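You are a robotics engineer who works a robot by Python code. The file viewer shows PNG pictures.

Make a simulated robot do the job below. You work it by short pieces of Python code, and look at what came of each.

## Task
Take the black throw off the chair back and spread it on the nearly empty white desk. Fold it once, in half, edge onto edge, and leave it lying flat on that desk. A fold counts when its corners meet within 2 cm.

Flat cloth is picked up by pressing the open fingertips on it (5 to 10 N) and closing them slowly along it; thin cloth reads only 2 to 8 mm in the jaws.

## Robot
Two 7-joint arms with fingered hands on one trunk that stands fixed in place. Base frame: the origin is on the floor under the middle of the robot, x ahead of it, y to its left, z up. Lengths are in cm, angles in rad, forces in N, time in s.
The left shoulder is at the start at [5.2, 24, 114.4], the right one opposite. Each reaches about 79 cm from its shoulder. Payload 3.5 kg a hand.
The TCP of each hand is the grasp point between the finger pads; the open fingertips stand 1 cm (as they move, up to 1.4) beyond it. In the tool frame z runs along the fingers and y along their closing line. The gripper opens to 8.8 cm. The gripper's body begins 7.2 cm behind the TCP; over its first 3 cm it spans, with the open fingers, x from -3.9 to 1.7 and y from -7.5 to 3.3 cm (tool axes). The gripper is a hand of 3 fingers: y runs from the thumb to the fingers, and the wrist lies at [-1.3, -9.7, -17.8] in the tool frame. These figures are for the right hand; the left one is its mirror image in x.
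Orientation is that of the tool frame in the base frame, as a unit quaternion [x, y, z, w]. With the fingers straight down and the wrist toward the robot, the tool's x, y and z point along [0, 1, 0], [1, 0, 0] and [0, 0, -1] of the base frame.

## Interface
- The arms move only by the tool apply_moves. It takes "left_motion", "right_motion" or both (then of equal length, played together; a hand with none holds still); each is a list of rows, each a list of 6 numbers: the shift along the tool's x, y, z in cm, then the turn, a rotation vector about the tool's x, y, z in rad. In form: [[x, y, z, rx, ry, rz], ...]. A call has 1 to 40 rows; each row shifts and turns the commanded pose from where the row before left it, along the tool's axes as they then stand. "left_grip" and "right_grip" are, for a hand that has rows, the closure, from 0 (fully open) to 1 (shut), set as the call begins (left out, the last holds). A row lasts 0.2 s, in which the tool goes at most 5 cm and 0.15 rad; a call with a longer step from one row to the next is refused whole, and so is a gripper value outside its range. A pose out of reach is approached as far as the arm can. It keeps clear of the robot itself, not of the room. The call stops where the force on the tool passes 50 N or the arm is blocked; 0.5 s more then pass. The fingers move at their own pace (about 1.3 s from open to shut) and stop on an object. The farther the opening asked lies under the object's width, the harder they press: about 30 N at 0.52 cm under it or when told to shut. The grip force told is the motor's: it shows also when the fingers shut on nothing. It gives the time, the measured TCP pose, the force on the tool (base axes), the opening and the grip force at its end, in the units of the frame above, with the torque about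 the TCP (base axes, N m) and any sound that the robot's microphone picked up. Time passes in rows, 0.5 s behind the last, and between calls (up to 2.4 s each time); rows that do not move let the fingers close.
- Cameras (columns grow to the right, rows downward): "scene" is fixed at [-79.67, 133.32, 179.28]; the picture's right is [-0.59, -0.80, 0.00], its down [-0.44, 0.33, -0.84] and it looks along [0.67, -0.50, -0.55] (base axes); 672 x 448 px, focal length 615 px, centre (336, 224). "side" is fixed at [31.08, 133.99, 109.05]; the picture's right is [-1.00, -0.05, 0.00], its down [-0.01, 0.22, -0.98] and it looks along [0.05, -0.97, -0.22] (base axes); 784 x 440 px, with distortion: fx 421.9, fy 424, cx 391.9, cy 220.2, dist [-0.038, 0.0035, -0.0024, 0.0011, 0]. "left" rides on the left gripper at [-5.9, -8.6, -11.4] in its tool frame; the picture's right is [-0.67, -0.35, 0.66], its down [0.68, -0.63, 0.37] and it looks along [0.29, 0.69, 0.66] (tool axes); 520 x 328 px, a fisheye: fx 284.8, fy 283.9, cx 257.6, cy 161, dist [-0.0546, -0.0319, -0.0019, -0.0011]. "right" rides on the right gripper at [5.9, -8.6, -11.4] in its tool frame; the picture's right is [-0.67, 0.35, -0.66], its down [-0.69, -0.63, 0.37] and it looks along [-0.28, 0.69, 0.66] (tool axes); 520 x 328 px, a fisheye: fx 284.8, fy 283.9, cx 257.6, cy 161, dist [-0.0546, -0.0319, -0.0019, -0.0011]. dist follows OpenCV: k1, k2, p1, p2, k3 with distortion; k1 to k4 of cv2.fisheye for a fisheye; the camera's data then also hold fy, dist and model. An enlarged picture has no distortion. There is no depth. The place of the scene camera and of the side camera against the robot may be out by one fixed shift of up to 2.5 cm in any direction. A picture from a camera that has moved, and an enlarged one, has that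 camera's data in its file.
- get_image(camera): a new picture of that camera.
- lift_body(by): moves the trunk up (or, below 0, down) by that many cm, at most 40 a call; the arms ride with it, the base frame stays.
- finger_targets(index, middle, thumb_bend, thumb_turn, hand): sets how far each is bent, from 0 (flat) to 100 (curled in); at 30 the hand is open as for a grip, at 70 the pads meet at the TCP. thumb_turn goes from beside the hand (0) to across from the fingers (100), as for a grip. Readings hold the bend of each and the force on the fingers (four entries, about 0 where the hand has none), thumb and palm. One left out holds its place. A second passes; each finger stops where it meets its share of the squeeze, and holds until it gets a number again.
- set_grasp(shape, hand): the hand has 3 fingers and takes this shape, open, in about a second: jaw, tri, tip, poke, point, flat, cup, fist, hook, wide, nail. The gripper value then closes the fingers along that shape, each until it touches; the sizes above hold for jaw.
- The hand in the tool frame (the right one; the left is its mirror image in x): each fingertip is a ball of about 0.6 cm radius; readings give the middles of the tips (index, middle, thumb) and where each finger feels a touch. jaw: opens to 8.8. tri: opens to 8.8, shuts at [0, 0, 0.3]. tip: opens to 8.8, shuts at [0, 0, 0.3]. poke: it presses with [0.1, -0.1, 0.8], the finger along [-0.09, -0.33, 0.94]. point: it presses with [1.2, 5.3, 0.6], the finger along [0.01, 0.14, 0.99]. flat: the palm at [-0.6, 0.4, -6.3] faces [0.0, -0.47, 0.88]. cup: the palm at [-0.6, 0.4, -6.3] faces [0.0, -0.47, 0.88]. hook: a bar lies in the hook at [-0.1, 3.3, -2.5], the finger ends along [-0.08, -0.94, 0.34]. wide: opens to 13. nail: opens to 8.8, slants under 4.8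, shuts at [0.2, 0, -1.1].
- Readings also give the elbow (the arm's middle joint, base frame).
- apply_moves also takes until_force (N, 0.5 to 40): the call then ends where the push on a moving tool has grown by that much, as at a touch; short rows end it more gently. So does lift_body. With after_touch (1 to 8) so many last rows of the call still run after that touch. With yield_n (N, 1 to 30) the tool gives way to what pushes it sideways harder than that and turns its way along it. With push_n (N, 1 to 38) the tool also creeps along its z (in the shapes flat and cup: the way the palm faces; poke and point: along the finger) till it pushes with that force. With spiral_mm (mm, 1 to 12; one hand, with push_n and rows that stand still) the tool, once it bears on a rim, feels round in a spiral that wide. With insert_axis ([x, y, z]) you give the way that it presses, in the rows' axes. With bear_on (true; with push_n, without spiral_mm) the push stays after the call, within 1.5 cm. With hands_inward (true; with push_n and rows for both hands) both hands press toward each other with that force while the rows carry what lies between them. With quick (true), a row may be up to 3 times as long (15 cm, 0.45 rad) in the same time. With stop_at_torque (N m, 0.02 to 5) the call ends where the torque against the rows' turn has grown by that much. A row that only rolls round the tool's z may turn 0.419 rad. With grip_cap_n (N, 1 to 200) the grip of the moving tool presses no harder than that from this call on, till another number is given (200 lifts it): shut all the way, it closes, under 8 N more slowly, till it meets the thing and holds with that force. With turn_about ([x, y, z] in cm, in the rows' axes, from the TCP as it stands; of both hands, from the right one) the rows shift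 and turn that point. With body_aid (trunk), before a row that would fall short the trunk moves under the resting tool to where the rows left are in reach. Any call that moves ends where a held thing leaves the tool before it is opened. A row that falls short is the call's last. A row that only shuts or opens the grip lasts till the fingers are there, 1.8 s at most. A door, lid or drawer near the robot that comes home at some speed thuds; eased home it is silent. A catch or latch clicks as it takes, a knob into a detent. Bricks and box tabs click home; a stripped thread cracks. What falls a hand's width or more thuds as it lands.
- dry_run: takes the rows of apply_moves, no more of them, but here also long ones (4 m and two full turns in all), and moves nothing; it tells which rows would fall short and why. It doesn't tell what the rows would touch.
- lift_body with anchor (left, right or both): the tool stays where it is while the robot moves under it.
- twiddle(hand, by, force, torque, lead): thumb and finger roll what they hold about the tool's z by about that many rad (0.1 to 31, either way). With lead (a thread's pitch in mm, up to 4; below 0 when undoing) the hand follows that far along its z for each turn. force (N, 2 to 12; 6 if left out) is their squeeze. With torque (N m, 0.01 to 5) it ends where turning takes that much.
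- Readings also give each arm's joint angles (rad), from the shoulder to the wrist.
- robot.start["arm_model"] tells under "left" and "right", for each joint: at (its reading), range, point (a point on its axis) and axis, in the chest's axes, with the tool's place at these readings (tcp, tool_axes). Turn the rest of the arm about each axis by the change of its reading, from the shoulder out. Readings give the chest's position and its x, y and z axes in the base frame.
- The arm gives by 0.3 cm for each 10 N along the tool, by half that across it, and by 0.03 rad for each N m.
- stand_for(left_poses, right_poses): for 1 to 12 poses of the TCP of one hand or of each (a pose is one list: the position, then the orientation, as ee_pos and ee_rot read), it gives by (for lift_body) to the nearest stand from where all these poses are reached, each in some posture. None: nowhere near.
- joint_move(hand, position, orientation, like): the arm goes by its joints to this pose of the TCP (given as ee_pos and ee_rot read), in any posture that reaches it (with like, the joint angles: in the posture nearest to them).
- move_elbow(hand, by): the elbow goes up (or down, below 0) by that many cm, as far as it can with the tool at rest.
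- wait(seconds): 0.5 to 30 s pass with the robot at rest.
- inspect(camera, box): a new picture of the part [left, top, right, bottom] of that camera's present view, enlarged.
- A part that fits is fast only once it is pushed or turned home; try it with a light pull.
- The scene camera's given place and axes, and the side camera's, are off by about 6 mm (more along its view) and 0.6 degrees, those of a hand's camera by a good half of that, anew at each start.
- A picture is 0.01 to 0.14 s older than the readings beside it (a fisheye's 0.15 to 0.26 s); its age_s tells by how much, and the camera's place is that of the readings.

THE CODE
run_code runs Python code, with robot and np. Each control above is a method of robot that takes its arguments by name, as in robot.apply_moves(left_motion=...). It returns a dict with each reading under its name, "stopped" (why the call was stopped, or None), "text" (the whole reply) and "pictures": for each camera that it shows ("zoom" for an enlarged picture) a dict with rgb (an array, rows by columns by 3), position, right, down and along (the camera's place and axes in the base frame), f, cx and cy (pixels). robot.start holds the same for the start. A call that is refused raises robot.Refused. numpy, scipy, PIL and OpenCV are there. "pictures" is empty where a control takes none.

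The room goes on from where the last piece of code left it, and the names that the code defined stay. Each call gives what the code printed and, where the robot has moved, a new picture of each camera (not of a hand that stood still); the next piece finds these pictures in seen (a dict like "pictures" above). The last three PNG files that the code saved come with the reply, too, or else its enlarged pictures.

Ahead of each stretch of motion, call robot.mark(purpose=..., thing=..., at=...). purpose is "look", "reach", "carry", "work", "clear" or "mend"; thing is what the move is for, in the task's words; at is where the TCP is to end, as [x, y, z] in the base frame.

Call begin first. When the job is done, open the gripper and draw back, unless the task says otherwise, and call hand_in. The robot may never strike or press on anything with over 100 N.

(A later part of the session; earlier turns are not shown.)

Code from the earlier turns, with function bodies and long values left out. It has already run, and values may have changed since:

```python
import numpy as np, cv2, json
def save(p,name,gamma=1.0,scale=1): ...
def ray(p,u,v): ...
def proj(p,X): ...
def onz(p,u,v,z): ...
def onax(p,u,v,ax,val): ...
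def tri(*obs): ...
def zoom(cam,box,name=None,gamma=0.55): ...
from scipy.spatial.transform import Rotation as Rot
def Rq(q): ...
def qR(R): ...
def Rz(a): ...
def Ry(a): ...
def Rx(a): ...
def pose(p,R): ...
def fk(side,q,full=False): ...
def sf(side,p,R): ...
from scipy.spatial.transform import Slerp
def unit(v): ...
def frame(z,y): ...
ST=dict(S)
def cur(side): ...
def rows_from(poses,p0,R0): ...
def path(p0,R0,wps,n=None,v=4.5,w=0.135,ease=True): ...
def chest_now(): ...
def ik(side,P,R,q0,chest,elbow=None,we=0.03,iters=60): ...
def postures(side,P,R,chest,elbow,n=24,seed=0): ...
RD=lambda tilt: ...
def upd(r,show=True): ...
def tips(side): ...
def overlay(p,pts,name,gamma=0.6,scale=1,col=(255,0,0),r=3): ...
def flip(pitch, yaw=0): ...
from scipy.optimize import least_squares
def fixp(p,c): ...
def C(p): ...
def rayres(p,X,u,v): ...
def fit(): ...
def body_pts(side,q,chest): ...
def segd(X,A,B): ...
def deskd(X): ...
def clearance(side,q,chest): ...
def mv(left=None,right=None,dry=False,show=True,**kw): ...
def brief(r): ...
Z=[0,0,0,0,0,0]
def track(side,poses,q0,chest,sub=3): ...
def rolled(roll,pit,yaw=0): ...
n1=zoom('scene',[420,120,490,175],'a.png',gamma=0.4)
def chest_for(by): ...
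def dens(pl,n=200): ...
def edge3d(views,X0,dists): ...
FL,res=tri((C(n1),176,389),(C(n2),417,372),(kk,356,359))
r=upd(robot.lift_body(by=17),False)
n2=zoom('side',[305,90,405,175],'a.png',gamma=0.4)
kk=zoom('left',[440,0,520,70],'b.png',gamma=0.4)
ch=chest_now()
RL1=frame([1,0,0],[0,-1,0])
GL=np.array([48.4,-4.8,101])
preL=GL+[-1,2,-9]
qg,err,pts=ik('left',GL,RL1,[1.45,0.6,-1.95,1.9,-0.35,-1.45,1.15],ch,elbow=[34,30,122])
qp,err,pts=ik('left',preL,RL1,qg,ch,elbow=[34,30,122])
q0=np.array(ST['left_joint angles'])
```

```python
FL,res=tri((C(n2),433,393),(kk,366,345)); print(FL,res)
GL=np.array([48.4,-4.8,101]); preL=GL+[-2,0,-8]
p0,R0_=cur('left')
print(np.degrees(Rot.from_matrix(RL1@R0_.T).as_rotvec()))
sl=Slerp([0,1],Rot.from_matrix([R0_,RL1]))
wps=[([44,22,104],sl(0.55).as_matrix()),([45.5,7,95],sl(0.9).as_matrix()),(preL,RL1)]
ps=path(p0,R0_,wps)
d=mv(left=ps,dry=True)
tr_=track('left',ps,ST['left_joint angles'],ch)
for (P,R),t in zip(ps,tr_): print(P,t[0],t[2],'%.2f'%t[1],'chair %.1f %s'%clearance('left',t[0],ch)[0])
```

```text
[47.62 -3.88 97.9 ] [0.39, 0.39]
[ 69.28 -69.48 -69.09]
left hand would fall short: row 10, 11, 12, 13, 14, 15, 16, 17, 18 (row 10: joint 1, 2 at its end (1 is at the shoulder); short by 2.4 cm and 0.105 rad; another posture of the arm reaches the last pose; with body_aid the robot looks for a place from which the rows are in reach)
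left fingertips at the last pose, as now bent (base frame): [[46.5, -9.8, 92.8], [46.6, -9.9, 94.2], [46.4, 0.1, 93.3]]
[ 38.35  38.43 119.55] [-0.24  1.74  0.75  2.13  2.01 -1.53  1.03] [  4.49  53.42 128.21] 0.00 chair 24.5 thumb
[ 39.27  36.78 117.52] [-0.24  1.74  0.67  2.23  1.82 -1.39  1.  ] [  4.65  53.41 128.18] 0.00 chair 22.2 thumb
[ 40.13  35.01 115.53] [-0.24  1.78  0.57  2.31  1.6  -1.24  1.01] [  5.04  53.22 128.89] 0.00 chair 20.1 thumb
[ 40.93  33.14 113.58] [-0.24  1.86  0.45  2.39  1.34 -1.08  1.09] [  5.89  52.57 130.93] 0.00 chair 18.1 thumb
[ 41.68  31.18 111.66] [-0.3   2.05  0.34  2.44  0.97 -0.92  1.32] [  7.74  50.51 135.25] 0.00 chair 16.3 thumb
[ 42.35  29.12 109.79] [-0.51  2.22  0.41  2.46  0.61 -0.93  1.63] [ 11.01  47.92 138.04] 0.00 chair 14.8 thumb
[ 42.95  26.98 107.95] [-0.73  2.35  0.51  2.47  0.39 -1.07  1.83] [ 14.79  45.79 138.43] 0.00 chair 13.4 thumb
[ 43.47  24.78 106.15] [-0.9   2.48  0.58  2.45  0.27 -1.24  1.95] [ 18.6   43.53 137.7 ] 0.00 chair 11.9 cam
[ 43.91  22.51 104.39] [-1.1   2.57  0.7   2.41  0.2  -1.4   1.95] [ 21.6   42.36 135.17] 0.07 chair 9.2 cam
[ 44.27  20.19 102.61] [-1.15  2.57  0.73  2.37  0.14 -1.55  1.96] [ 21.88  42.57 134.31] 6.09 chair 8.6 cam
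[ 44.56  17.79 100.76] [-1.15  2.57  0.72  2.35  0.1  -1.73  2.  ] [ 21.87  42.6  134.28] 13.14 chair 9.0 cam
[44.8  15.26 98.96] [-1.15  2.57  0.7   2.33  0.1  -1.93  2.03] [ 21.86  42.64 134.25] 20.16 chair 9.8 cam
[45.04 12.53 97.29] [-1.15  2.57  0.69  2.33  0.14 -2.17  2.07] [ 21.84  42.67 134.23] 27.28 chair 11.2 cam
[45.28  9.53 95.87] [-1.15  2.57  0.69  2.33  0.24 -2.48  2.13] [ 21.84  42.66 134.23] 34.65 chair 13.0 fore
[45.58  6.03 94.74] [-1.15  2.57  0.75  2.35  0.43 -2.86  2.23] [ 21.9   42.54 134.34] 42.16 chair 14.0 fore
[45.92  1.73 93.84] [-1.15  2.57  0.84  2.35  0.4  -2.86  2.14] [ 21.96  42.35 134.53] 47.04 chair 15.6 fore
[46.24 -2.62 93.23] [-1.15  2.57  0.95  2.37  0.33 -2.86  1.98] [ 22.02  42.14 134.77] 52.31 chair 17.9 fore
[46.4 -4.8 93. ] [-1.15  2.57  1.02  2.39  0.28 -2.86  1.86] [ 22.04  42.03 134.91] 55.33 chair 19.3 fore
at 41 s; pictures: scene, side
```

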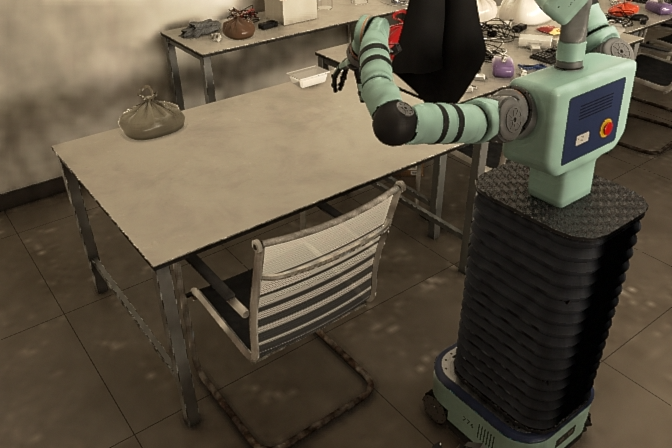

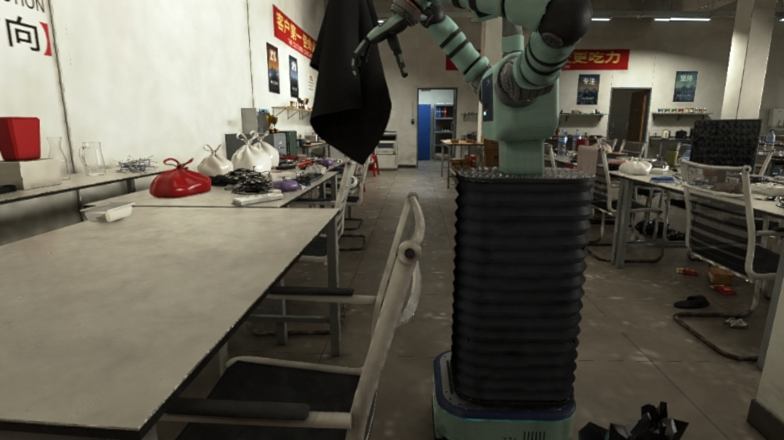

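```python
def jpath(side,q0,q1,chest,n=25):
    out=[clearance(side,q0+t*(q1-q0),chest) for t in np.linspace(0,1,n)]
    P=np.array([o[2] for o in out]); dev=max(segd(X,P[0],P[-1]) for X in P)
    return min(o[0] for o in out),min(o[1] for o in out),dev,min(P[0,2],P[-1,2])-P[:,2].min(),P
q0=np.array(ST['left_joint angles'])
for pre_ in ([46,-3,93],[45,4,95],[44,10,98]):
  for ez in (112,122,132):
    qp,err,pts=ik('left',pre_,RL1,qg,ch,elbow=[34,32,ez],we=0.2,iters=120)
    c,d,dev,sink,P=jpath('left',q0,qp,ch)
    print(pre_,ez,qp,'%.2f'%err,pts[3],'chair %.1f %s'%c,'dev %.1f sink %.1f'%(dev,sink))
```

```text
[46, -3, 93] 112 [ 1.22  0.49 -1.93  1.82 -0.38 -1.49  1.04] 0.00 [ 32.09  29.65 111.1 ] chair 4.2 fore dev 23.9 sink 2.3
[46, -3, 93] 122 [ 1.38  0.4  -2.11  1.82 -0.21 -1.67  1.26] 0.00 [ 33.92  26.11 114.66] chair 5.8 fore dev 22.7 sink 2.9
[46, -3, 93] 132 [ 1.5   0.32 -2.24  1.81 -0.06 -1.8   1.44] 0.00 [ 34.65  22.89 117.11] chair 6.7 fore dev 21.7 sink 3.6
[45, 4, 95] 112 [ 1.33  0.67 -2.09  2.02 -0.4  -1.61  1.18] 0.00 [ 32.34  34.14 115.79] chair 4.3 fore dev 21.0 sink 1.1
[45, 4, 95] 122 [ 1.48  0.56 -2.27  2.01 -0.23 -1.8   1.4 ] 0.00 [ 34.18  30.17 118.75] chair 4.9 fore dev 20.2 sink 2.2
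[45, 4, 95] 132 [ 1.57  0.47 -2.38  2.01 -0.09 -1.93  1.56] 0.00 [ 34.95  27.07 120.49] chair 5.3 fore dev 19.6 sink 3.2
[44, 10, 98] 112 [ 1.5   0.81 -2.31  2.18 -0.4  -1.73  1.36] 0.00 [ 32.17  36.69 121.65] chair 2.1 cam dev 18.6 sink 1.3
[44, 10, 98] 122 [ 1.62  0.68 -2.47  2.17 -0.24 -1.92  1.57] 0.00 [ 33.86  32.64 123.75] chair 2.1 cam dev 18.2 sink 2.9
[44, 10, 98] 132 [ 1.68  0.6  -2.55  2.17 -0.13 -2.03  1.7 ] 0.00 [ 34.55  30.05 124.74] chair 2.1 cam dev 17.9 sink 3.9
at 41 s; pictures: none, as the robot has not moved
```

```python
res=[]
for pre_ in ([47,2,94],[49,2,94],[48,5,94],[50,5,94],[48,0,94],[48,8,94]):
  for yaw in (0,10):
   for ez in (128,140):
    R=Rz(yaw)@RL1
    qp,err,pts=ik('left',pre_,R,qg,ch,elbow=[34,30,ez],we=0.2,iters=120)
    c,d,dev,sink,P=jpath('left',q0,qp,ch)
    print(pre_,yaw,ez,qp,'%.2f'%err,pts[3],'chair %.1f %s'%c,'dev %.1f sink %.1f'%(dev,sink))
```

```text
[47, 2, 94] 0 128 [ 1.55  0.43 -2.34  1.9  -0.11 -1.83  1.53] 0.00 [ 34.96  25.91 119.56] chair 6.0 fore dev 20.4 sink 3.2
[47, 2, 94] 0 140 [ 1.63  0.34 -2.44  1.89  0.02 -1.93  1.68] 0.00 [ 35.22  22.92 121.02] chair 6.4 fore dev 19.7 sink 4.2
[47, 2, 94] 10 128 [ 1.52  0.37 -2.26  1.89  0.15 -1.99  1.53] 0.00 [ 34.85  24.3  118.17] chair 6.3 thumb dev 20.1 sink 4.4
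[47, 2, 94] 10 140 [ 1.61  0.28 -2.37  1.88  0.3  -2.08  1.71] 0.00 [ 35.04  21.04 120.06] chair 5.5 thumb dev 19.1 sink 5.2
[49, 2, 94] 0 128 [ 1.56  0.44 -2.33  1.84 -0.15 -1.75  1.54] 0.00 [ 35.    25.99 119.9 ] chair 5.9 fore dev 20.6 sink 3.3
[49, 2, 94] 0 140 [ 1.64  0.35 -2.44  1.83 -0.02 -1.85  1.69] 0.00 [ 35.25  22.99 121.37] chair 6.4 fore dev 20.0 sink 4.4
[49, 2, 94] 10 128 [ 1.53  0.38 -2.26  1.83  0.11 -1.9   1.52] 0.00 [ 34.91  24.44 118.59] chair 7.0 thumb dev 20.3 sink 4.5
[49, 2, 94] 10 140 [ 1.62  0.29 -2.37  1.83  0.25 -1.99  1.69] 0.00 [ 35.1   21.18 120.47] chair 6.2 thumb dev 19.3 sink 5.5
[48, 5, 94] 0 128 [ 1.58  0.48 -2.41  1.9  -0.15 -1.83  1.62] 0.00 [ 34.96  27.14 120.72] chair 3.6 fore dev 20.0 sink 3.4
[48, 5, 94] 0 140 [ 1.64  0.4  -2.5   1.9  -0.03 -1.93  1.75] 0.00 [ 35.25  24.51 121.8 ] chair 3.6 fore dev 19.4 sink 4.4
[48, 5, 94] 10 128 [ 1.55  0.43 -2.33  1.9   0.11 -1.98  1.6 ] 0.00 [ 34.95  25.8  119.39] chair 6.2 fore dev 19.5 sink 4.4
[48, 5, 94] 10 140 [ 1.63  0.34 -2.43  1.9   0.25 -2.07  1.76] 0.00 [ 35.21  22.81 120.87] chair 5.4 thumb dev 18.7 sink 5.3
[50, 5, 94] 0 128 [ 1.59  0.48 -2.41  1.84 -0.18 -1.76  1.62] 0.00 [ 34.98  27.17 121.  ] chair 3.6 fore dev 20.2 sink 3.5
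[50, 5, 94] 0 140 [ 1.65  0.4  -2.5   1.84 -0.07 -1.85  1.75] 0.00 [ 35.27  24.51 122.1 ] chair 3.6 fore dev 19.7 sink 4.7
[50, 5, 94] 10 128 [ 1.56  0.43 -2.33  1.85  0.07 -1.89  1.58] 0.00 [ 34.99  25.88 119.76] chair 6.1 fore dev 19.7 sink 4.5
[50, 5, 94] 10 140 [ 1.64  0.35 -2.43  1.84  0.2  -1.98  1.74] 0.00 [ 35.24  22.87 121.26] chair 6.1 thumb dev 18.9 sink 5.6
[48, 0, 94] 0 128 [ 1.54  0.4  -2.28  1.84 -0.12 -1.76  1.48] 0.00 [ 34.96  25.06 119.08] chair 7.3 fore dev 20.9 sink 3.3
[48, 0, 94] 0 140 [ 1.63  0.31 -2.4   1.83  0.02 -1.86  1.65] 0.00 [ 35.17  21.88 120.81] chair 7.4 thumb dev 20.1 sink 4.3
[48, 0, 94] 10 128 [ 1.51  0.34 -2.21  1.82  0.14 -1.92  1.48] 0.00 [ 34.78  23.33 117.74] chair 6.9 thumb dev 20.7 sink 4.6
[48, 0, 94] 10 140 [ 1.62  0.25 -2.33  1.82  0.3  -2.01  1.66] 0.00 [ 34.92  19.95 119.88] chair 6.2 thumb dev 19.5 sink 5.4
[48, 8, 94] 0 128 [ 1.6   0.51 -2.5   1.93 -0.16 -1.89  1.71] 0.00 [ 34.89  28.1  121.63] chair 0.8 fore dev 19.5 sink 3.7
[48, 8, 94] 0 140 [ 1.65  0.44 -2.57  1.92 -0.07 -1.97  1.81] 0.07 [ 35.19  25.95 122.33] chair 0.9 fore dev 19.1 sink 4.7
[48, 8, 94] 10 128 [ 1.57  0.47 -2.41  1.94  0.09 -2.02  1.68] 0.00 [ 34.94  27.01 120.37] chair 4.0 fore dev 18.9 sink 4.5
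[48, 8, 94] 10 140 [ 1.63  0.39 -2.49  1.94  0.21 -2.1   1.82] 0.00 [ 35.24  24.4  121.44] chair 4.0 fore dev 18.2 sink 5.5
at 41 s; pictures: none, as the robot has not moved
```

```python
preL=np.array([46.3,0.5,94.5]); R=Rz(4)@RL1
qp,err,pts=ik('left',preL,R,qg,ch,elbow=[34,30,139],we=0.2,iters=120)
c,d,dev,sink,P=jpath('left',q0,qp,ch); print(qp,err,pts[3],c,dev,sink)
if dev<19.9 and sink<4.9 and c[0]>5:
    robot.mark(purpose='reach',thing='black throw',at=[48.3,-4.2,101.2])
    r=upd(robot.joint_move(hand='left',position=[float(a) for a in preL],orientation=[float(a) for a in qR(R)],like=[float(a) for a in qp]),False); brief(r)
```

```text
[ 1.62  0.3  -2.37  1.9   0.15 -2.    1.65] 1.6946030354801303e-07 [ 35.13  21.63 120.5 ] (np.float64(6.538340648486517), 'thumb') 19.498596726625824 4.495033792443806
t 45.3 stopped None
left [46.38, 0.47, 94.49] [0.707, 0.025, 0.707, -0.023] F [0.8, 0.4, -0.4] w 8.78 gf 0.0 ff [0.0, 0.0, 0.1, 0.0, 0.0, 0.0] 
    q [1.566, 0.363, -2.297, 1.922, 0.068, -1.946, 1.536] elbow [35.51, 23.85, 119.15]
right [49.93, -6.13, 171.04] [0.339, -0.344, 0.62, -0.618] F [0.1, 0.6, -1.8] w 0.0 gf 29.5 ff [0.0, 0.0, 0.1, 0.0, 0.0, 0.0] 
    q [2.384, 0.569, -0.738, 0.997, 1.292, -1.913, -1.806] elbow [24.93, -22.06, 147.33]
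chest [-0.6, 0.04, 121.97] [-29.5, 16.0]
at 45 s; pictures: scene, left, side
```

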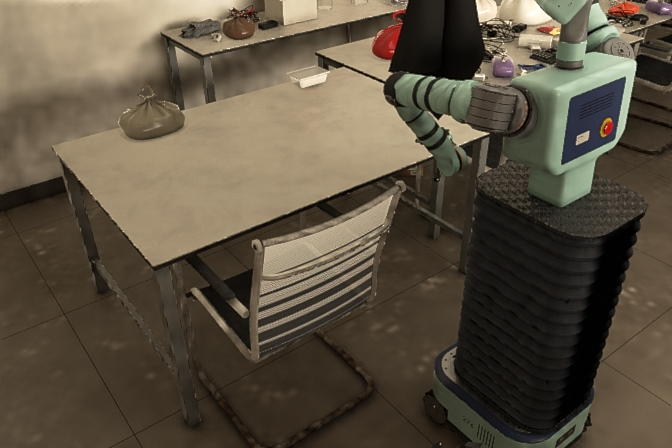

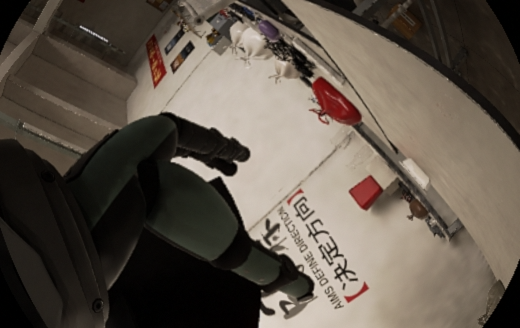

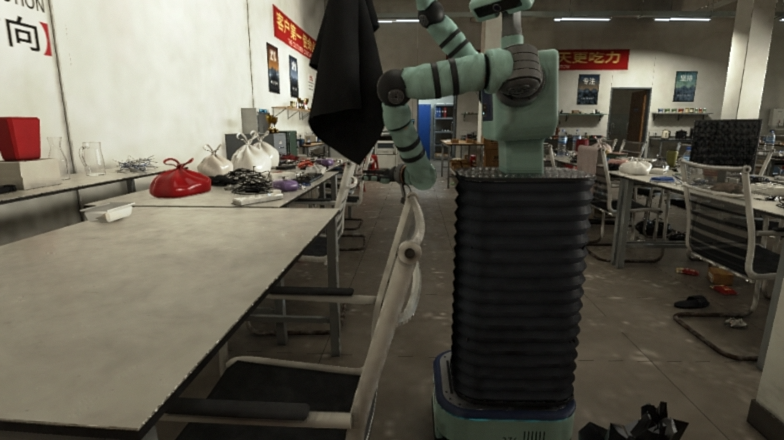

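```python
kk=zoom('left',[140,110,330,300],'a.png',gamma=0.4)
n2=zoom('side',[330,130,410,200],'b.png',gamma=0.4)
overlay(C(n2),tips('left'),'c.png',gamma=0.4)
```

```text
at 45 s; pictures: a.png, b.png, c.png
```

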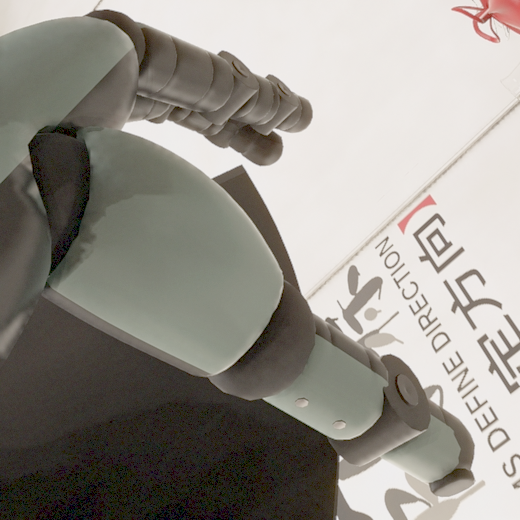

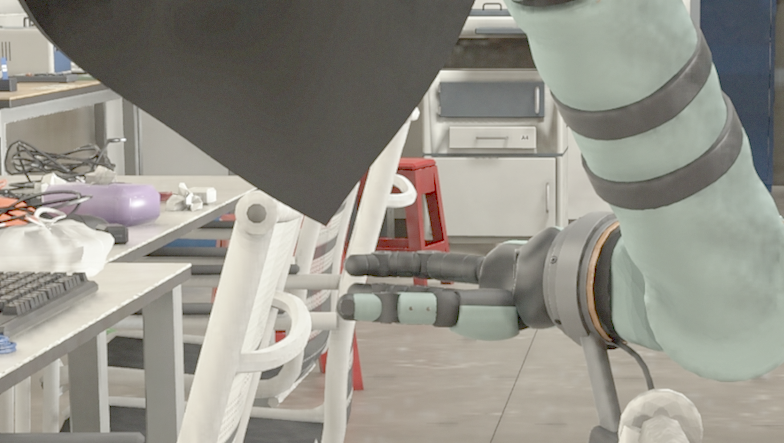

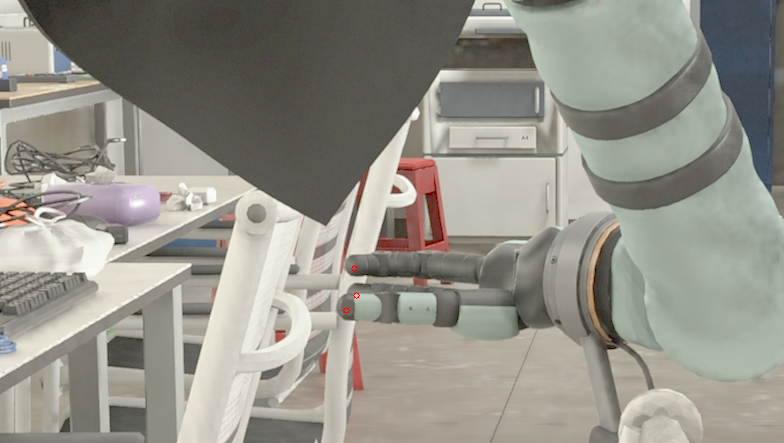

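```python
FL,res=tri((C(n2),325,227),(kk,244,166)); print(FL,res)
GL=FL+np.array([0.65-0.4,0.15,3.3]); print(GL)
Rl=Rz(3)@RL1
p0,_=cur('left')
ps=path(*cur('left'),[(np.array([GL[0]-0.3,GL[1]+1.0,97.0]),Rl),(GL,Rl)],v=2.4)
d=mv(left=ps,dry=True)
if 'fall short' not in d['text'] and max(res)<0.6:
    r=mv(left=ps,left_grip=0.25)
    r=upd(robot.apply_moves(left_motion=[Z],left_grip=1.0),False); brief(r); print(r['left_fingertips'])
    kk=zoom('left',[170,130,330,290],'a.png',gamma=0.4)
    n2=zoom('side',[330,120,410,190],'b.png',gamma=0.4)
```

```text
[48.55 -6.14 97.49] [0.14, 0.14]
[ 48.8   -5.99 100.79]
every row is in reach
left fingertips at the last pose, as now bent (base frame): [[49.2, -10.9, 100.3], [49.3, -11.0, 101.7], [48.6, -1.0, 100.8]]
t 47.0 stopped None
left [48.86, -5.97, 100.67] [0.707, 0.021, 0.706, -0.019] F [0.2, -0.3, 0.4] w 6.54 gf 0.0 ff [0.0, 0.0, 0.0, 0.1, 0.1, 0.0] 
    q [1.759, 0.297, -2.173, 1.897, 0.206, -1.785, 1.449] elbow [35.27, 19.73, 124.79]
right [49.92, -6.18, 171.04] [0.339, -0.344, 0.62, -0.618] F [-0.2, -0.7, -1.5] w 0.0 gf 30.2 ff [0.0, 0.0, 0.1, 0.0, 0.0, 0.1] 
    q [2.388, 0.567, -0.738, 0.991, 1.292, -1.911, -1.81] elbow [24.88, -21.9, 147.28]
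{"left joints allow a turn about the tool's z of": [0.698, -2.094]}
chest [-0.56, -0.03, 121.93] [-29.5, 16.0]
t 49.9 stopped None
left [48.87, -5.95, 100.64] [0.707, 0.021, 0.706, -0.019] F [-0.8, 0.3, 0.9] w 0.0 gf 29.9 ff [0.0, 0.1, 0.1, 0.1, 0.1, 0.0] 
    q [1.758, 0.297, -2.173, 1.897, 0.204, -1.785, 1.449] elbow [35.27, 19.73, 124.79]
right [49.93, -6.18, 171.04] [0.339, -0.344, 0.62, -0.618] F [-0.2, 0.4, -1.7] w 0.0 gf 29.9 ff [0.0, 0.0, 0.1, 0.1, 0.0, 0.0] 
    q [2.388, 0.567, -0.738, 0.991, 1.292, -1.911, -1.81] elbow [24.88, -21.9, 147.28]
{'left_mean force': [-0.01, -0.1, -0.02], 'right_mean force': [0.03, -0.19, -2.31], "left joints allow a turn about the tool's z of": [0.698, -2.094]}
chest [-0.56, -0.03, 121.93] [-29.5, 16.0]
[[-0.48, 0.17, 0.31], [0.89, 0.31, 0.5], [-0.02, -0.97, 0.43]]
at 50 s; pictures: scene, left, side, a.png, b.png
```

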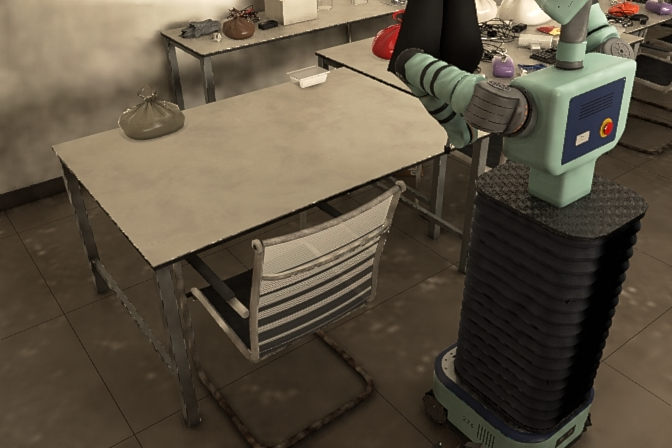

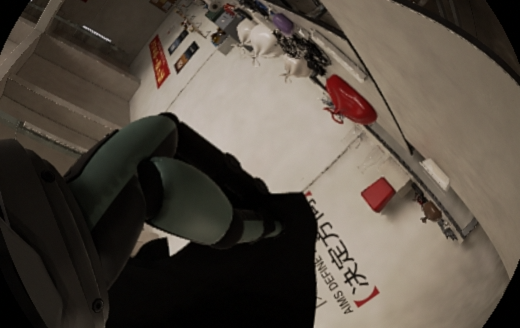

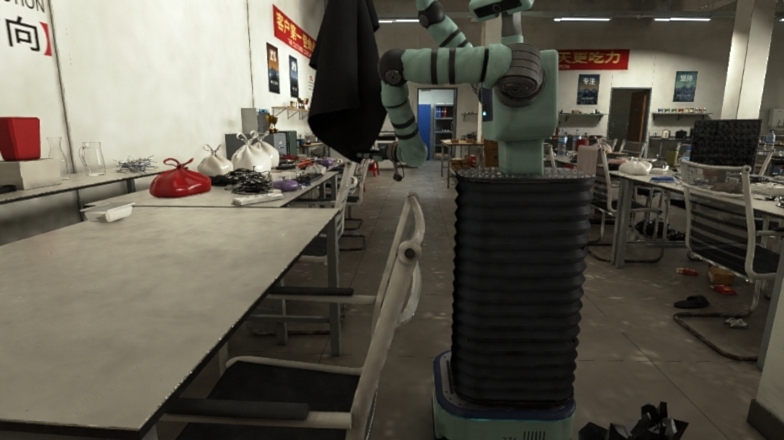

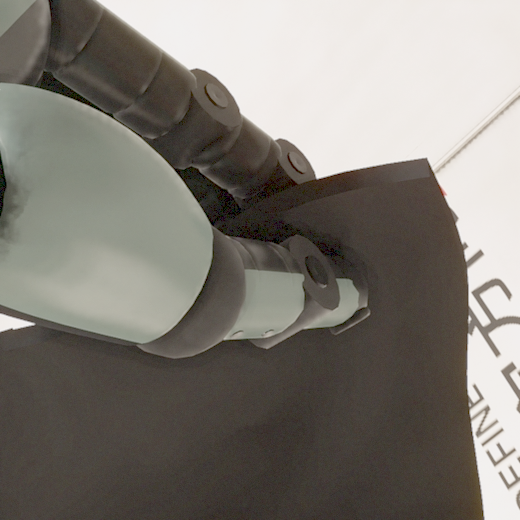

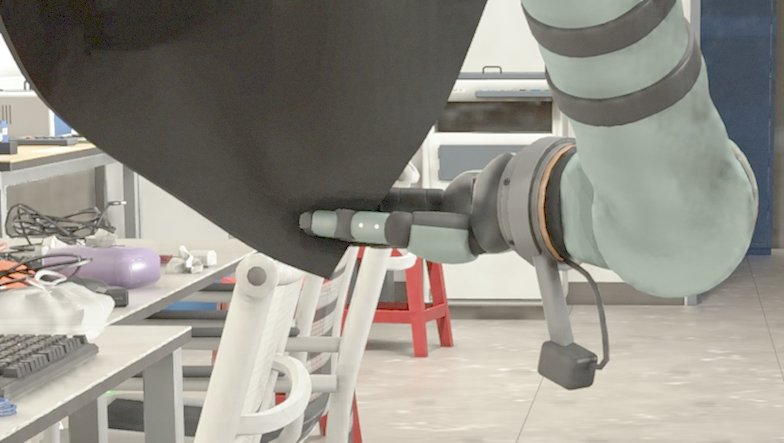

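```python
ch=chest_now()
def both(wl,wr,v=4.0,w=0.135,n=None):
    pl=path(*cur('left'),wl,v=v,w=w); pr=path(*cur('right'),wr,v=v,w=w)
    n=n or max(len(pl),len(pr))
    return path(*cur('left'),wl,n=n,v=v,w=w),path(*cur('right'),wr,n=n,v=v,w=w)
def report(side,ps,chest,step=3,q0=None):
    tr_=track(side,ps,ST[side+'_joint angles'] if q0 is None else q0,chest)
    for i,((P,R),t) in enumerate(zip(ps,tr_)):
        if i%step==0 or i==len(ps)-1:
            c=clearance(side,t[0],chest); print(side[0],i,np.array(P),t[0],t[2],'e%.2f'%t[1],'chair %.1f %s desk %.1f %s'%(c[0]+c[1]))
    return tr_
# rolled(roll,pit,yaw): roll -90 palm up, 180 -> y right (x up), 0 -> y left (x down)
for endroll in (-90,-45):
    wl=[([54,18,132],rolled(-130,15,5)),([50,7,172],rolled(endroll,45,20))]
    wr=[([53,-35,148],rolled(-65,15,10)),([50,-20,111],rolled(-10,0,25))]
    pl,pr=both(wl,wr)
    print('n',len(pl),'max dist',max(np.linalg.norm(a[0]-b[0]) for a,b in zip(pl,pr)))
    d=mv(left=pl,right=pr,dry=True)
    _=report('left',pl,ch)
_=report('right',pr,ch)
```

```text
n 22 max dist 68.72864083650717
every row is in reach
left fingertips at the last pose, as now bent (base frame): [[49.7, 7.1, 172.4], [50.6, 5.8, 172.3], [49.5, 6.3, 173.0]]
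right fingertips at the last pose, as now bent (base frame): [[50.3, -20.3, 110.5], [50.2, -19.4, 111.7], [50.4, -20.4, 111.5]]
l 0 [ 49.24  -4.34 101.76] [ 1.79  0.34 -2.2   1.94  0.2  -1.77  1.44] [ 35.32  20.64 126.33] e0.00 chair 16.3 fore desk 31.3 fing
l 3 [ 51.3    4.89 109.07] [ 2.09  0.59 -2.4   2.18  0.16 -1.6   1.34] [ 32.55  25.6  136.91] e0.00 chair 14.6 cam desk 36.1 fing
l 6 [ 52.98  12.86 117.8 ] [ 2.4   0.89 -2.57  2.28  0.02 -1.2   1.  ] [ 25.49  32.35 144.82] e0.02 chair 21.0 cam desk 42.8 fing
l 9 [ 53.94  17.7  128.59] [ 2.69  1.17 -2.57  2.24  0.24 -0.71  0.23] [ 17.09  38.59 147.66] e0.04 chair 33.1 cam desk 52.0 fing
l 12 [ 53.82  17.72 140.52] [ 2.96  1.06 -2.57  2.08  0.9  -0.68 -0.42] [ 12.23  34.79 151.92] e0.00 chair 38.7 upper desk 62.8 fing
l 15 [ 52.98  15.88 152.3 ] [ 2.97  0.98 -2.34  1.82  1.42 -1.   -0.91] [ 11.99  31.96 153.12] e0.04 chair 38.9 upper desk 73.7 fing
l 18 [ 51.53  11.89 163.46] [ 2.97  0.76 -2.23  1.43  1.65 -1.23 -1.22] [ 12.42  25.33 154.4 ] e0.01 chair 39.1 upper desk 77.7 upper
l 21 [ 50.   7. 172.] [ 2.91  0.5  -2.18  0.95  1.77 -1.36 -1.52] [ 14.28  17.65 153.48] e0.00 chair 38.8 upper desk 77.2 upper
n 24 max dist 68.65793637195078
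every row is in reach
left fingertips at the last pose, as now bent (base frame): [[49.5, 6.8, 172.7], [50.9, 6.4, 171.8], [49.9, 5.9, 172.8]]
right fingertips at the last pose, as now bent (base frame): [[50.3, -20.3, 110.5], [50.2, -19.4, 111.7], [50.4, -20.4, 111.5]]
l 0 [ 49.22  -4.44 101.88] [ 1.8   0.34 -2.2   1.94  0.2  -1.77  1.44] [ 35.31  20.59 126.4 ] e0.00 chair 16.4 fore desk 31.5 fing
l 3 [ 51.17   4.41 109.59] [ 2.11  0.59 -2.39  2.19  0.18 -1.6   1.33] [ 32.4   25.46 137.25] e0.00 chair 15.2 cam desk 36.7 fing
l 6 [ 52.86  12.39 118.24] [ 2.42  0.88 -2.57  2.29  0.03 -1.2   1.02] [ 25.29  31.84 145.26] e0.03 chair 21.4 cam desk 43.3 fing
l 9 [ 53.93  17.66 128.75] [ 2.69  1.17 -2.57  2.24  0.24 -0.71  0.23] [ 17.    38.58 147.71] e0.04 chair 33.2 cam desk 52.2 fing
l 12 [ 53.93  17.94 138.85] [ 2.95  1.03 -2.57  2.08  1.04 -0.7  -0.54] [ 12.64  33.86 152.2 ] e0.00 chair 38.7 upper desk 61.1 fing
l 15 [ 53.51  17.25 148.31] [ 2.97  0.89 -2.41  1.82  1.59 -1.09 -1.04] [ 12.4   29.63 153.68] e0.07 chair 39.0 upper desk 69.7 fing
l 18 [ 52.6   15.03 157.79] [ 2.97  0.67 -2.37  1.48  1.83 -1.41 -1.34] [ 12.87  22.95 154.39] e0.00 chair 39.1 upper desk 77.6 upper
l 21 [ 51.05  10.42 167.31] [ 2.89  0.41 -2.38  1.    1.89 -1.66 -1.69] [ 15.22  15.24 152.56] e0.00 chair 38.5 upper desk 76.9 upper
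l 23 [ 50.   7. 172.] [ 2.78  0.22 -2.37  0.57  1.84 -1.72 -1.99] [ 18.28  10.47 149.21] e0.00 chair 37.6 upper desk 75.8 upper
r 0 [ 50.12  -7.81 170.45] [ 2.35  0.61 -0.72  1.04  1.31 -1.92 -1.8 ] [ 25.74 -23.7  146.66] e0.00 chair 56.9 upper desk 73.7 upper
r 3 [ 51.21 -17.36 166.37] [ 2.13  0.87 -0.59  1.32  1.5  -1.95 -1.79] [ 27.35 -32.82 142.61] e0.00 chair 57.6 upper desk 72.2 upper
r 6 [ 52.15 -26.3  161.08] [ 1.88  1.09 -0.42  1.46  1.68 -1.88 -1.87] [ 26.35 -40.46 137.51] e0.00 chair 58.1 upper desk 69.6 upper
r 9 [ 52.86 -33.44 153.6 ] [ 1.54  1.27 -0.22  1.54  1.89 -1.74 -2.  ] [ 23.5  -46.45 131.48] e0.00 chair 58.5 upper desk 66.1 upper
r 12 [ 52.94 -34.84 143.5 ] [ 1.09  1.32  0.02  1.67  2.06 -1.55 -2.03] [ 20.39 -49.91 124.7 ] e0.00 chair 58.5 upper desk 62.7 upper
r 15 [ 52.44 -33.02 133.25] [ 0.72  1.21  0.2   1.81  2.14 -1.4  -2.02] [ 18.26 -50.59 117.02] e0.00 chair 58.1 upper desk 57.4 fing
r 18 [ 51.59 -29.06 123.64] [ 0.5   1.01  0.22  1.92  2.13 -1.29 -2.03] [ 16.5  -48.76 109.27] e0.00 chair 57.2 fing desk 49.5 fing
r 21 [ 50.55 -23.34 114.97] [ 0.37  0.78  0.14  1.99  2.07 -1.19 -2.08] [ 14.67 -44.91 102.51] e0.00 chair 48.3 fing desk 42.0 cam
r 23 [ 50. -20. 111.] [ 0.32  0.67  0.07  1.99  2.03 -1.15 -2.13] [ 13.72 -42.35  99.65] e0.00 chair 43.7 fing desk 38.1 cam
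at 52 s; pictures: scene, side
```

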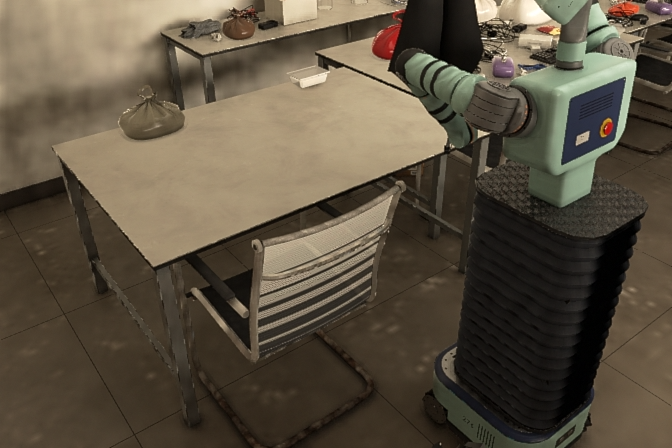

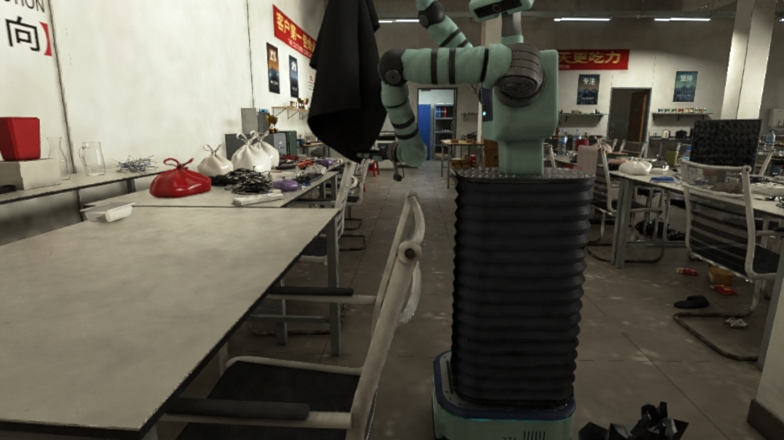

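```python
wl=[([55,18,132],rolled(-130,15,5)),([50,7,171],rolled(-80,45,20))]
wr=[([53,-35,148],rolled(-65,15,10)),([50,-20,111],rolled(-10,0,25))]
pl,pr=both(wl,wr,v=3.6)
print('n',len(pl),'max dist',max(np.linalg.norm(a[0]-b[0]) for a,b in zip(pl,pr)))
d=mv(left=pl,right=pr,dry=True)
if 'fall short' not in d['text']:
    robot.mark(purpose='carry',thing='black throw',at=[50,7,171])
    r=mv(left=pl,right=pr)
```

```text
n 25 max dist 68.95188084809885
every row is in reach
left fingertips at the last pose, as now bent (base frame): [[49.6, 7.1, 171.5], [50.7, 5.9, 171.1], [49.6, 6.2, 172.0]]
right fingertips at the last pose, as now bent (base frame): [[50.3, -20.3, 110.5], [50.2, -19.3, 111.7], [50.4, -20.4, 111.5]]
t 57.5 stopped None
left [49.94, 6.38, 171.35] [-0.291, 0.247, -0.462, 0.8] F [0.5, -0.5, -2.0] w 0.0 gf 30.1 ff [0.0, 0.0, 0.0, 0.0, 0.0, 0.0] 
    q [2.714, 0.517, -1.723, 0.904, 1.499, -1.738, -1.569] elbow [18.79, 18.36, 151.56]
right [49.94, -20.21, 110.97] [-0.215, 0.673, 0.091, 0.702] F [-0.4, 0.4, -0.3] w 0.0 gf 30.2 ff [0.0, 0.1, 0.0, 0.0, 0.1, 0.1] 
    q [0.307, 0.681, 0.077, 1.998, 2.042, -1.15, -2.131] elbow [13.48, -42.57, 100.11]
{"left joints allow a turn about the tool's z of": [2.443, -4.363], "right joints allow a turn about the tool's z of": [2.967, -4.887]}
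chest [-0.7, -0.14, 121.92] [-29.5, 16.0]
at 58 s; pictures: scene, right, left, side
```

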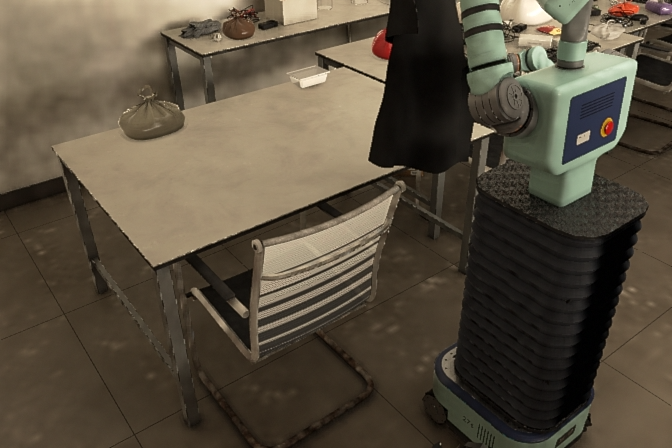

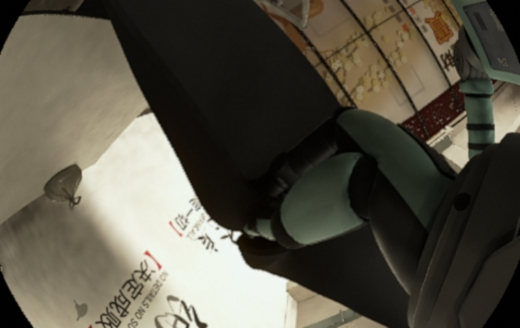

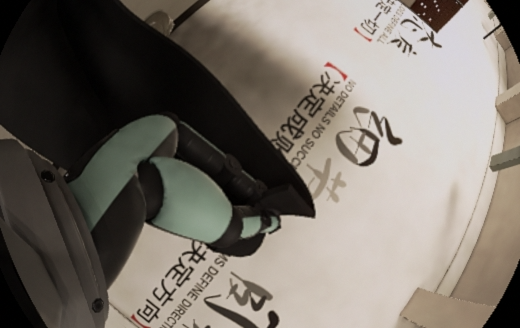

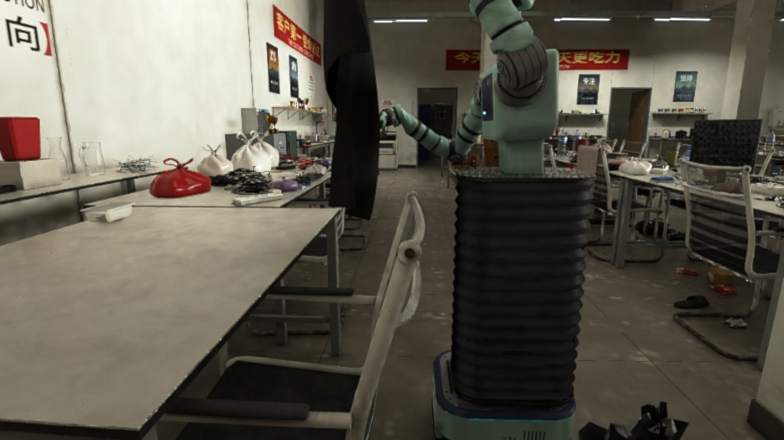

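```python
k1=zoom('scene',[350,0,500,190],'a.png',gamma=0.4)
k2=zoom('side',[290,0,420,235],'b.png',gamma=0.4)
k3=zoom('right',[60,0,380,260],'c.png',gamma=0.35)
```

```text
at 61 s; pictures: a.png, b.png, c.png
```

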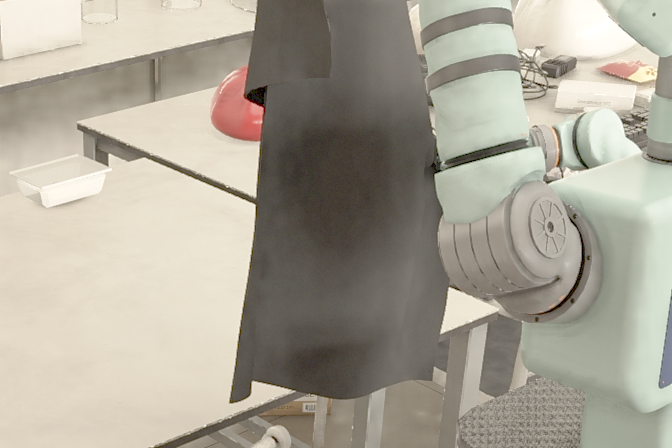

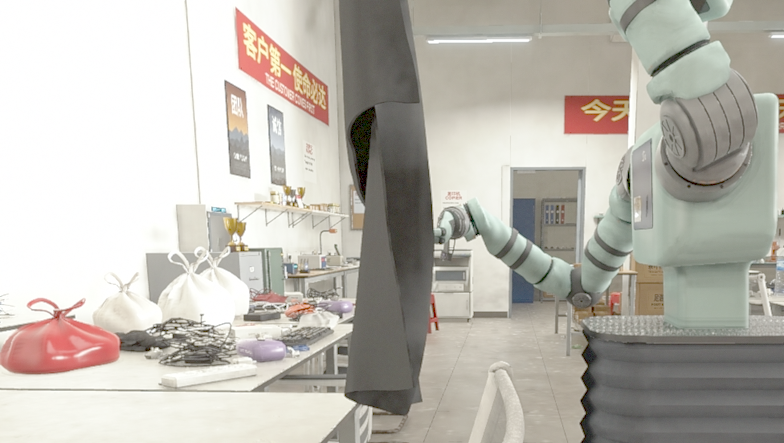

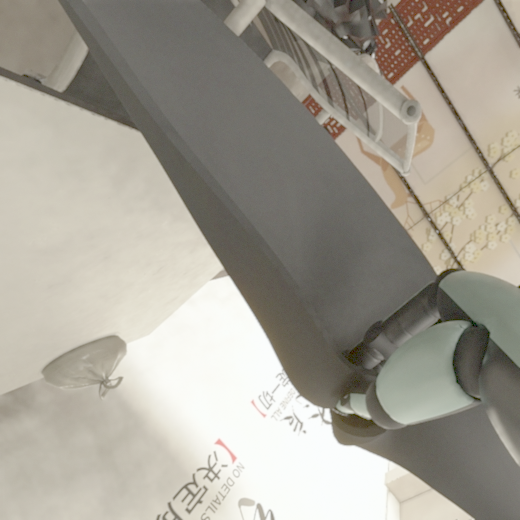

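```python
print('RL',tri((C(k1),231,402),(C(k2),346,396)))
p,R=cur('right')
ps=[(p,R),(p,R)]+path(p,R,[(p+np.array([-6,-4,-1]),R),(np.array([42,-25,100]),rolled(0,-10,10))],v=3.5)
d=mv(right=ps,dry=True)
if 'fall short' not in d['text']:
    robot.mark(purpose='clear',thing='black throw',at=[42,-25,100])
    r=mv(right=ps,right_grip=0.0)
```

```text
RL (array([53.89, 14.37, 85.29]), [1.49, 1.49])
every row is in reach
right fingertips at the last pose, as now bent (base frame): [[42.2, -25.2, 99.4], [42.7, -24.2, 100.7], [42.3, -25.3, 100.6]]
t 66.6 stopped None
left [49.92, 6.38, 171.33] [-0.291, 0.247, -0.463, 0.8] F [0.9, 1.0, -2.0] w 0.0 gf 29.7 ff [0.1, 0.0, 0.0, 0.1, 0.0, 0.0] 
    q [2.712, 0.515, -1.724, 0.904, 1.496, -1.735, -1.569] elbow [19.04, 18.67, 151.58]
right [41.92, -25.05, 99.91] [-0.066, 0.764, 0.057, 0.639] F [0.0, 0.7, 0.4] w 8.31 gf 0.1 ff [0.0, 0.0, 0.0, 0.0, 0.0, 0.0] 
    q [-0.166, 0.527, 0.168, 2.182, 1.861, -0.993, -2.105] elbow [-0.87, -39.57, 96.17]
{"right joints allow a turn about the tool's z of": [1.745, -5.061]}
chest [-0.74, -0.21, 122.03] [-29.5, 16.0]
at 67 s; pictures: scene, right, side
```

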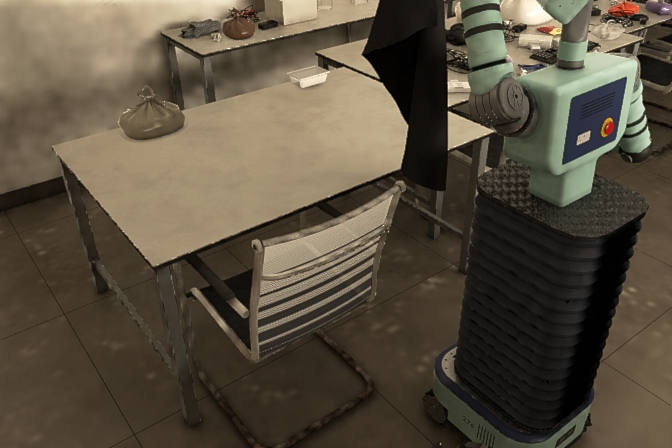

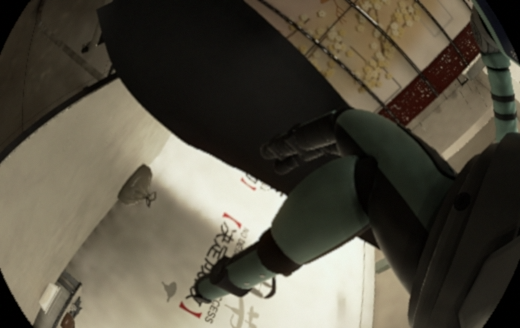

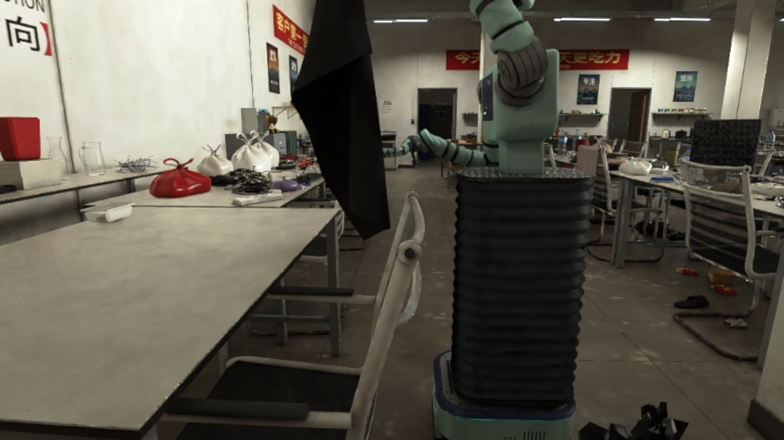

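```python
k1=zoom('scene',[350,0,490,205],'a.png',gamma=0.4)
k2=zoom('side',[280,0,410,250],'b.png',gamma=0.4)
k3=zoom('right',[50,0,300,170],'c.png',gamma=0.35)
```

```text
at 70 s; pictures: a.png, b.png, c.png
```

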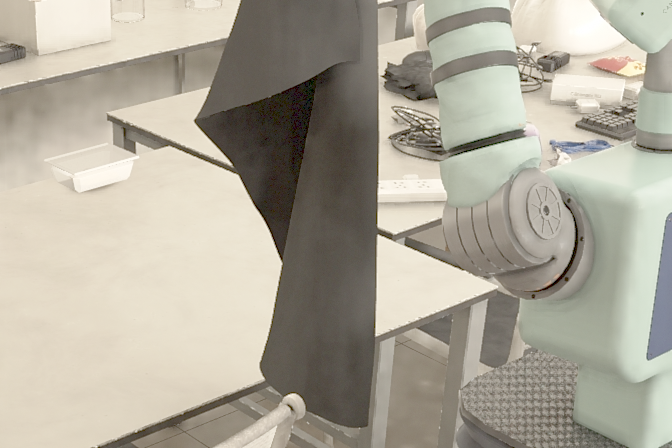

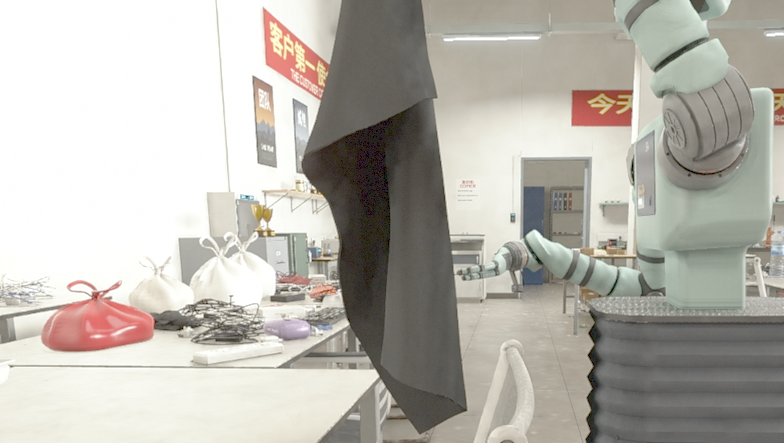

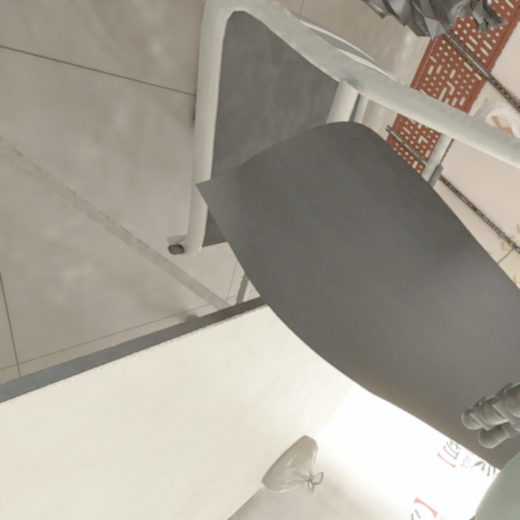

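```python
n1=zoom('scene',[385,130,465,200],'a.png',gamma=0.35)
n2=zoom('side',[325,175,405,245],'b.png',gamma=0.35)
print('RR',tri((C(k2),419,433),(k3,196,184)))
print('RL',tri((C(k1),260,364),(C(k2),381,362)))
print('fold',tri((C(k1),368,427),(C(k2),467,409)))
print('FR',tri((C(k1),359,61),(C(k2),437,97)))
print('FRfold',tri((C(k1),194,121),(C(k2),301,160)))
```

```text
RR (array([49.08, -5.41, 70.87]), [0.21, 0.21])
RL (array([51.68, 14.19, 87.25]), [1.18, 1.18])
fold (array([38.82,  3.22, 77.54]), [0.3, 0.3])
FR (array([ 43.61,   5.82, 130.53]), [0.18, 0.18])
FRfold (array([ 63.23,  17.25, 119.94]), [0.24, 0.24])
at 72 s; pictures: a.png, b.png
```

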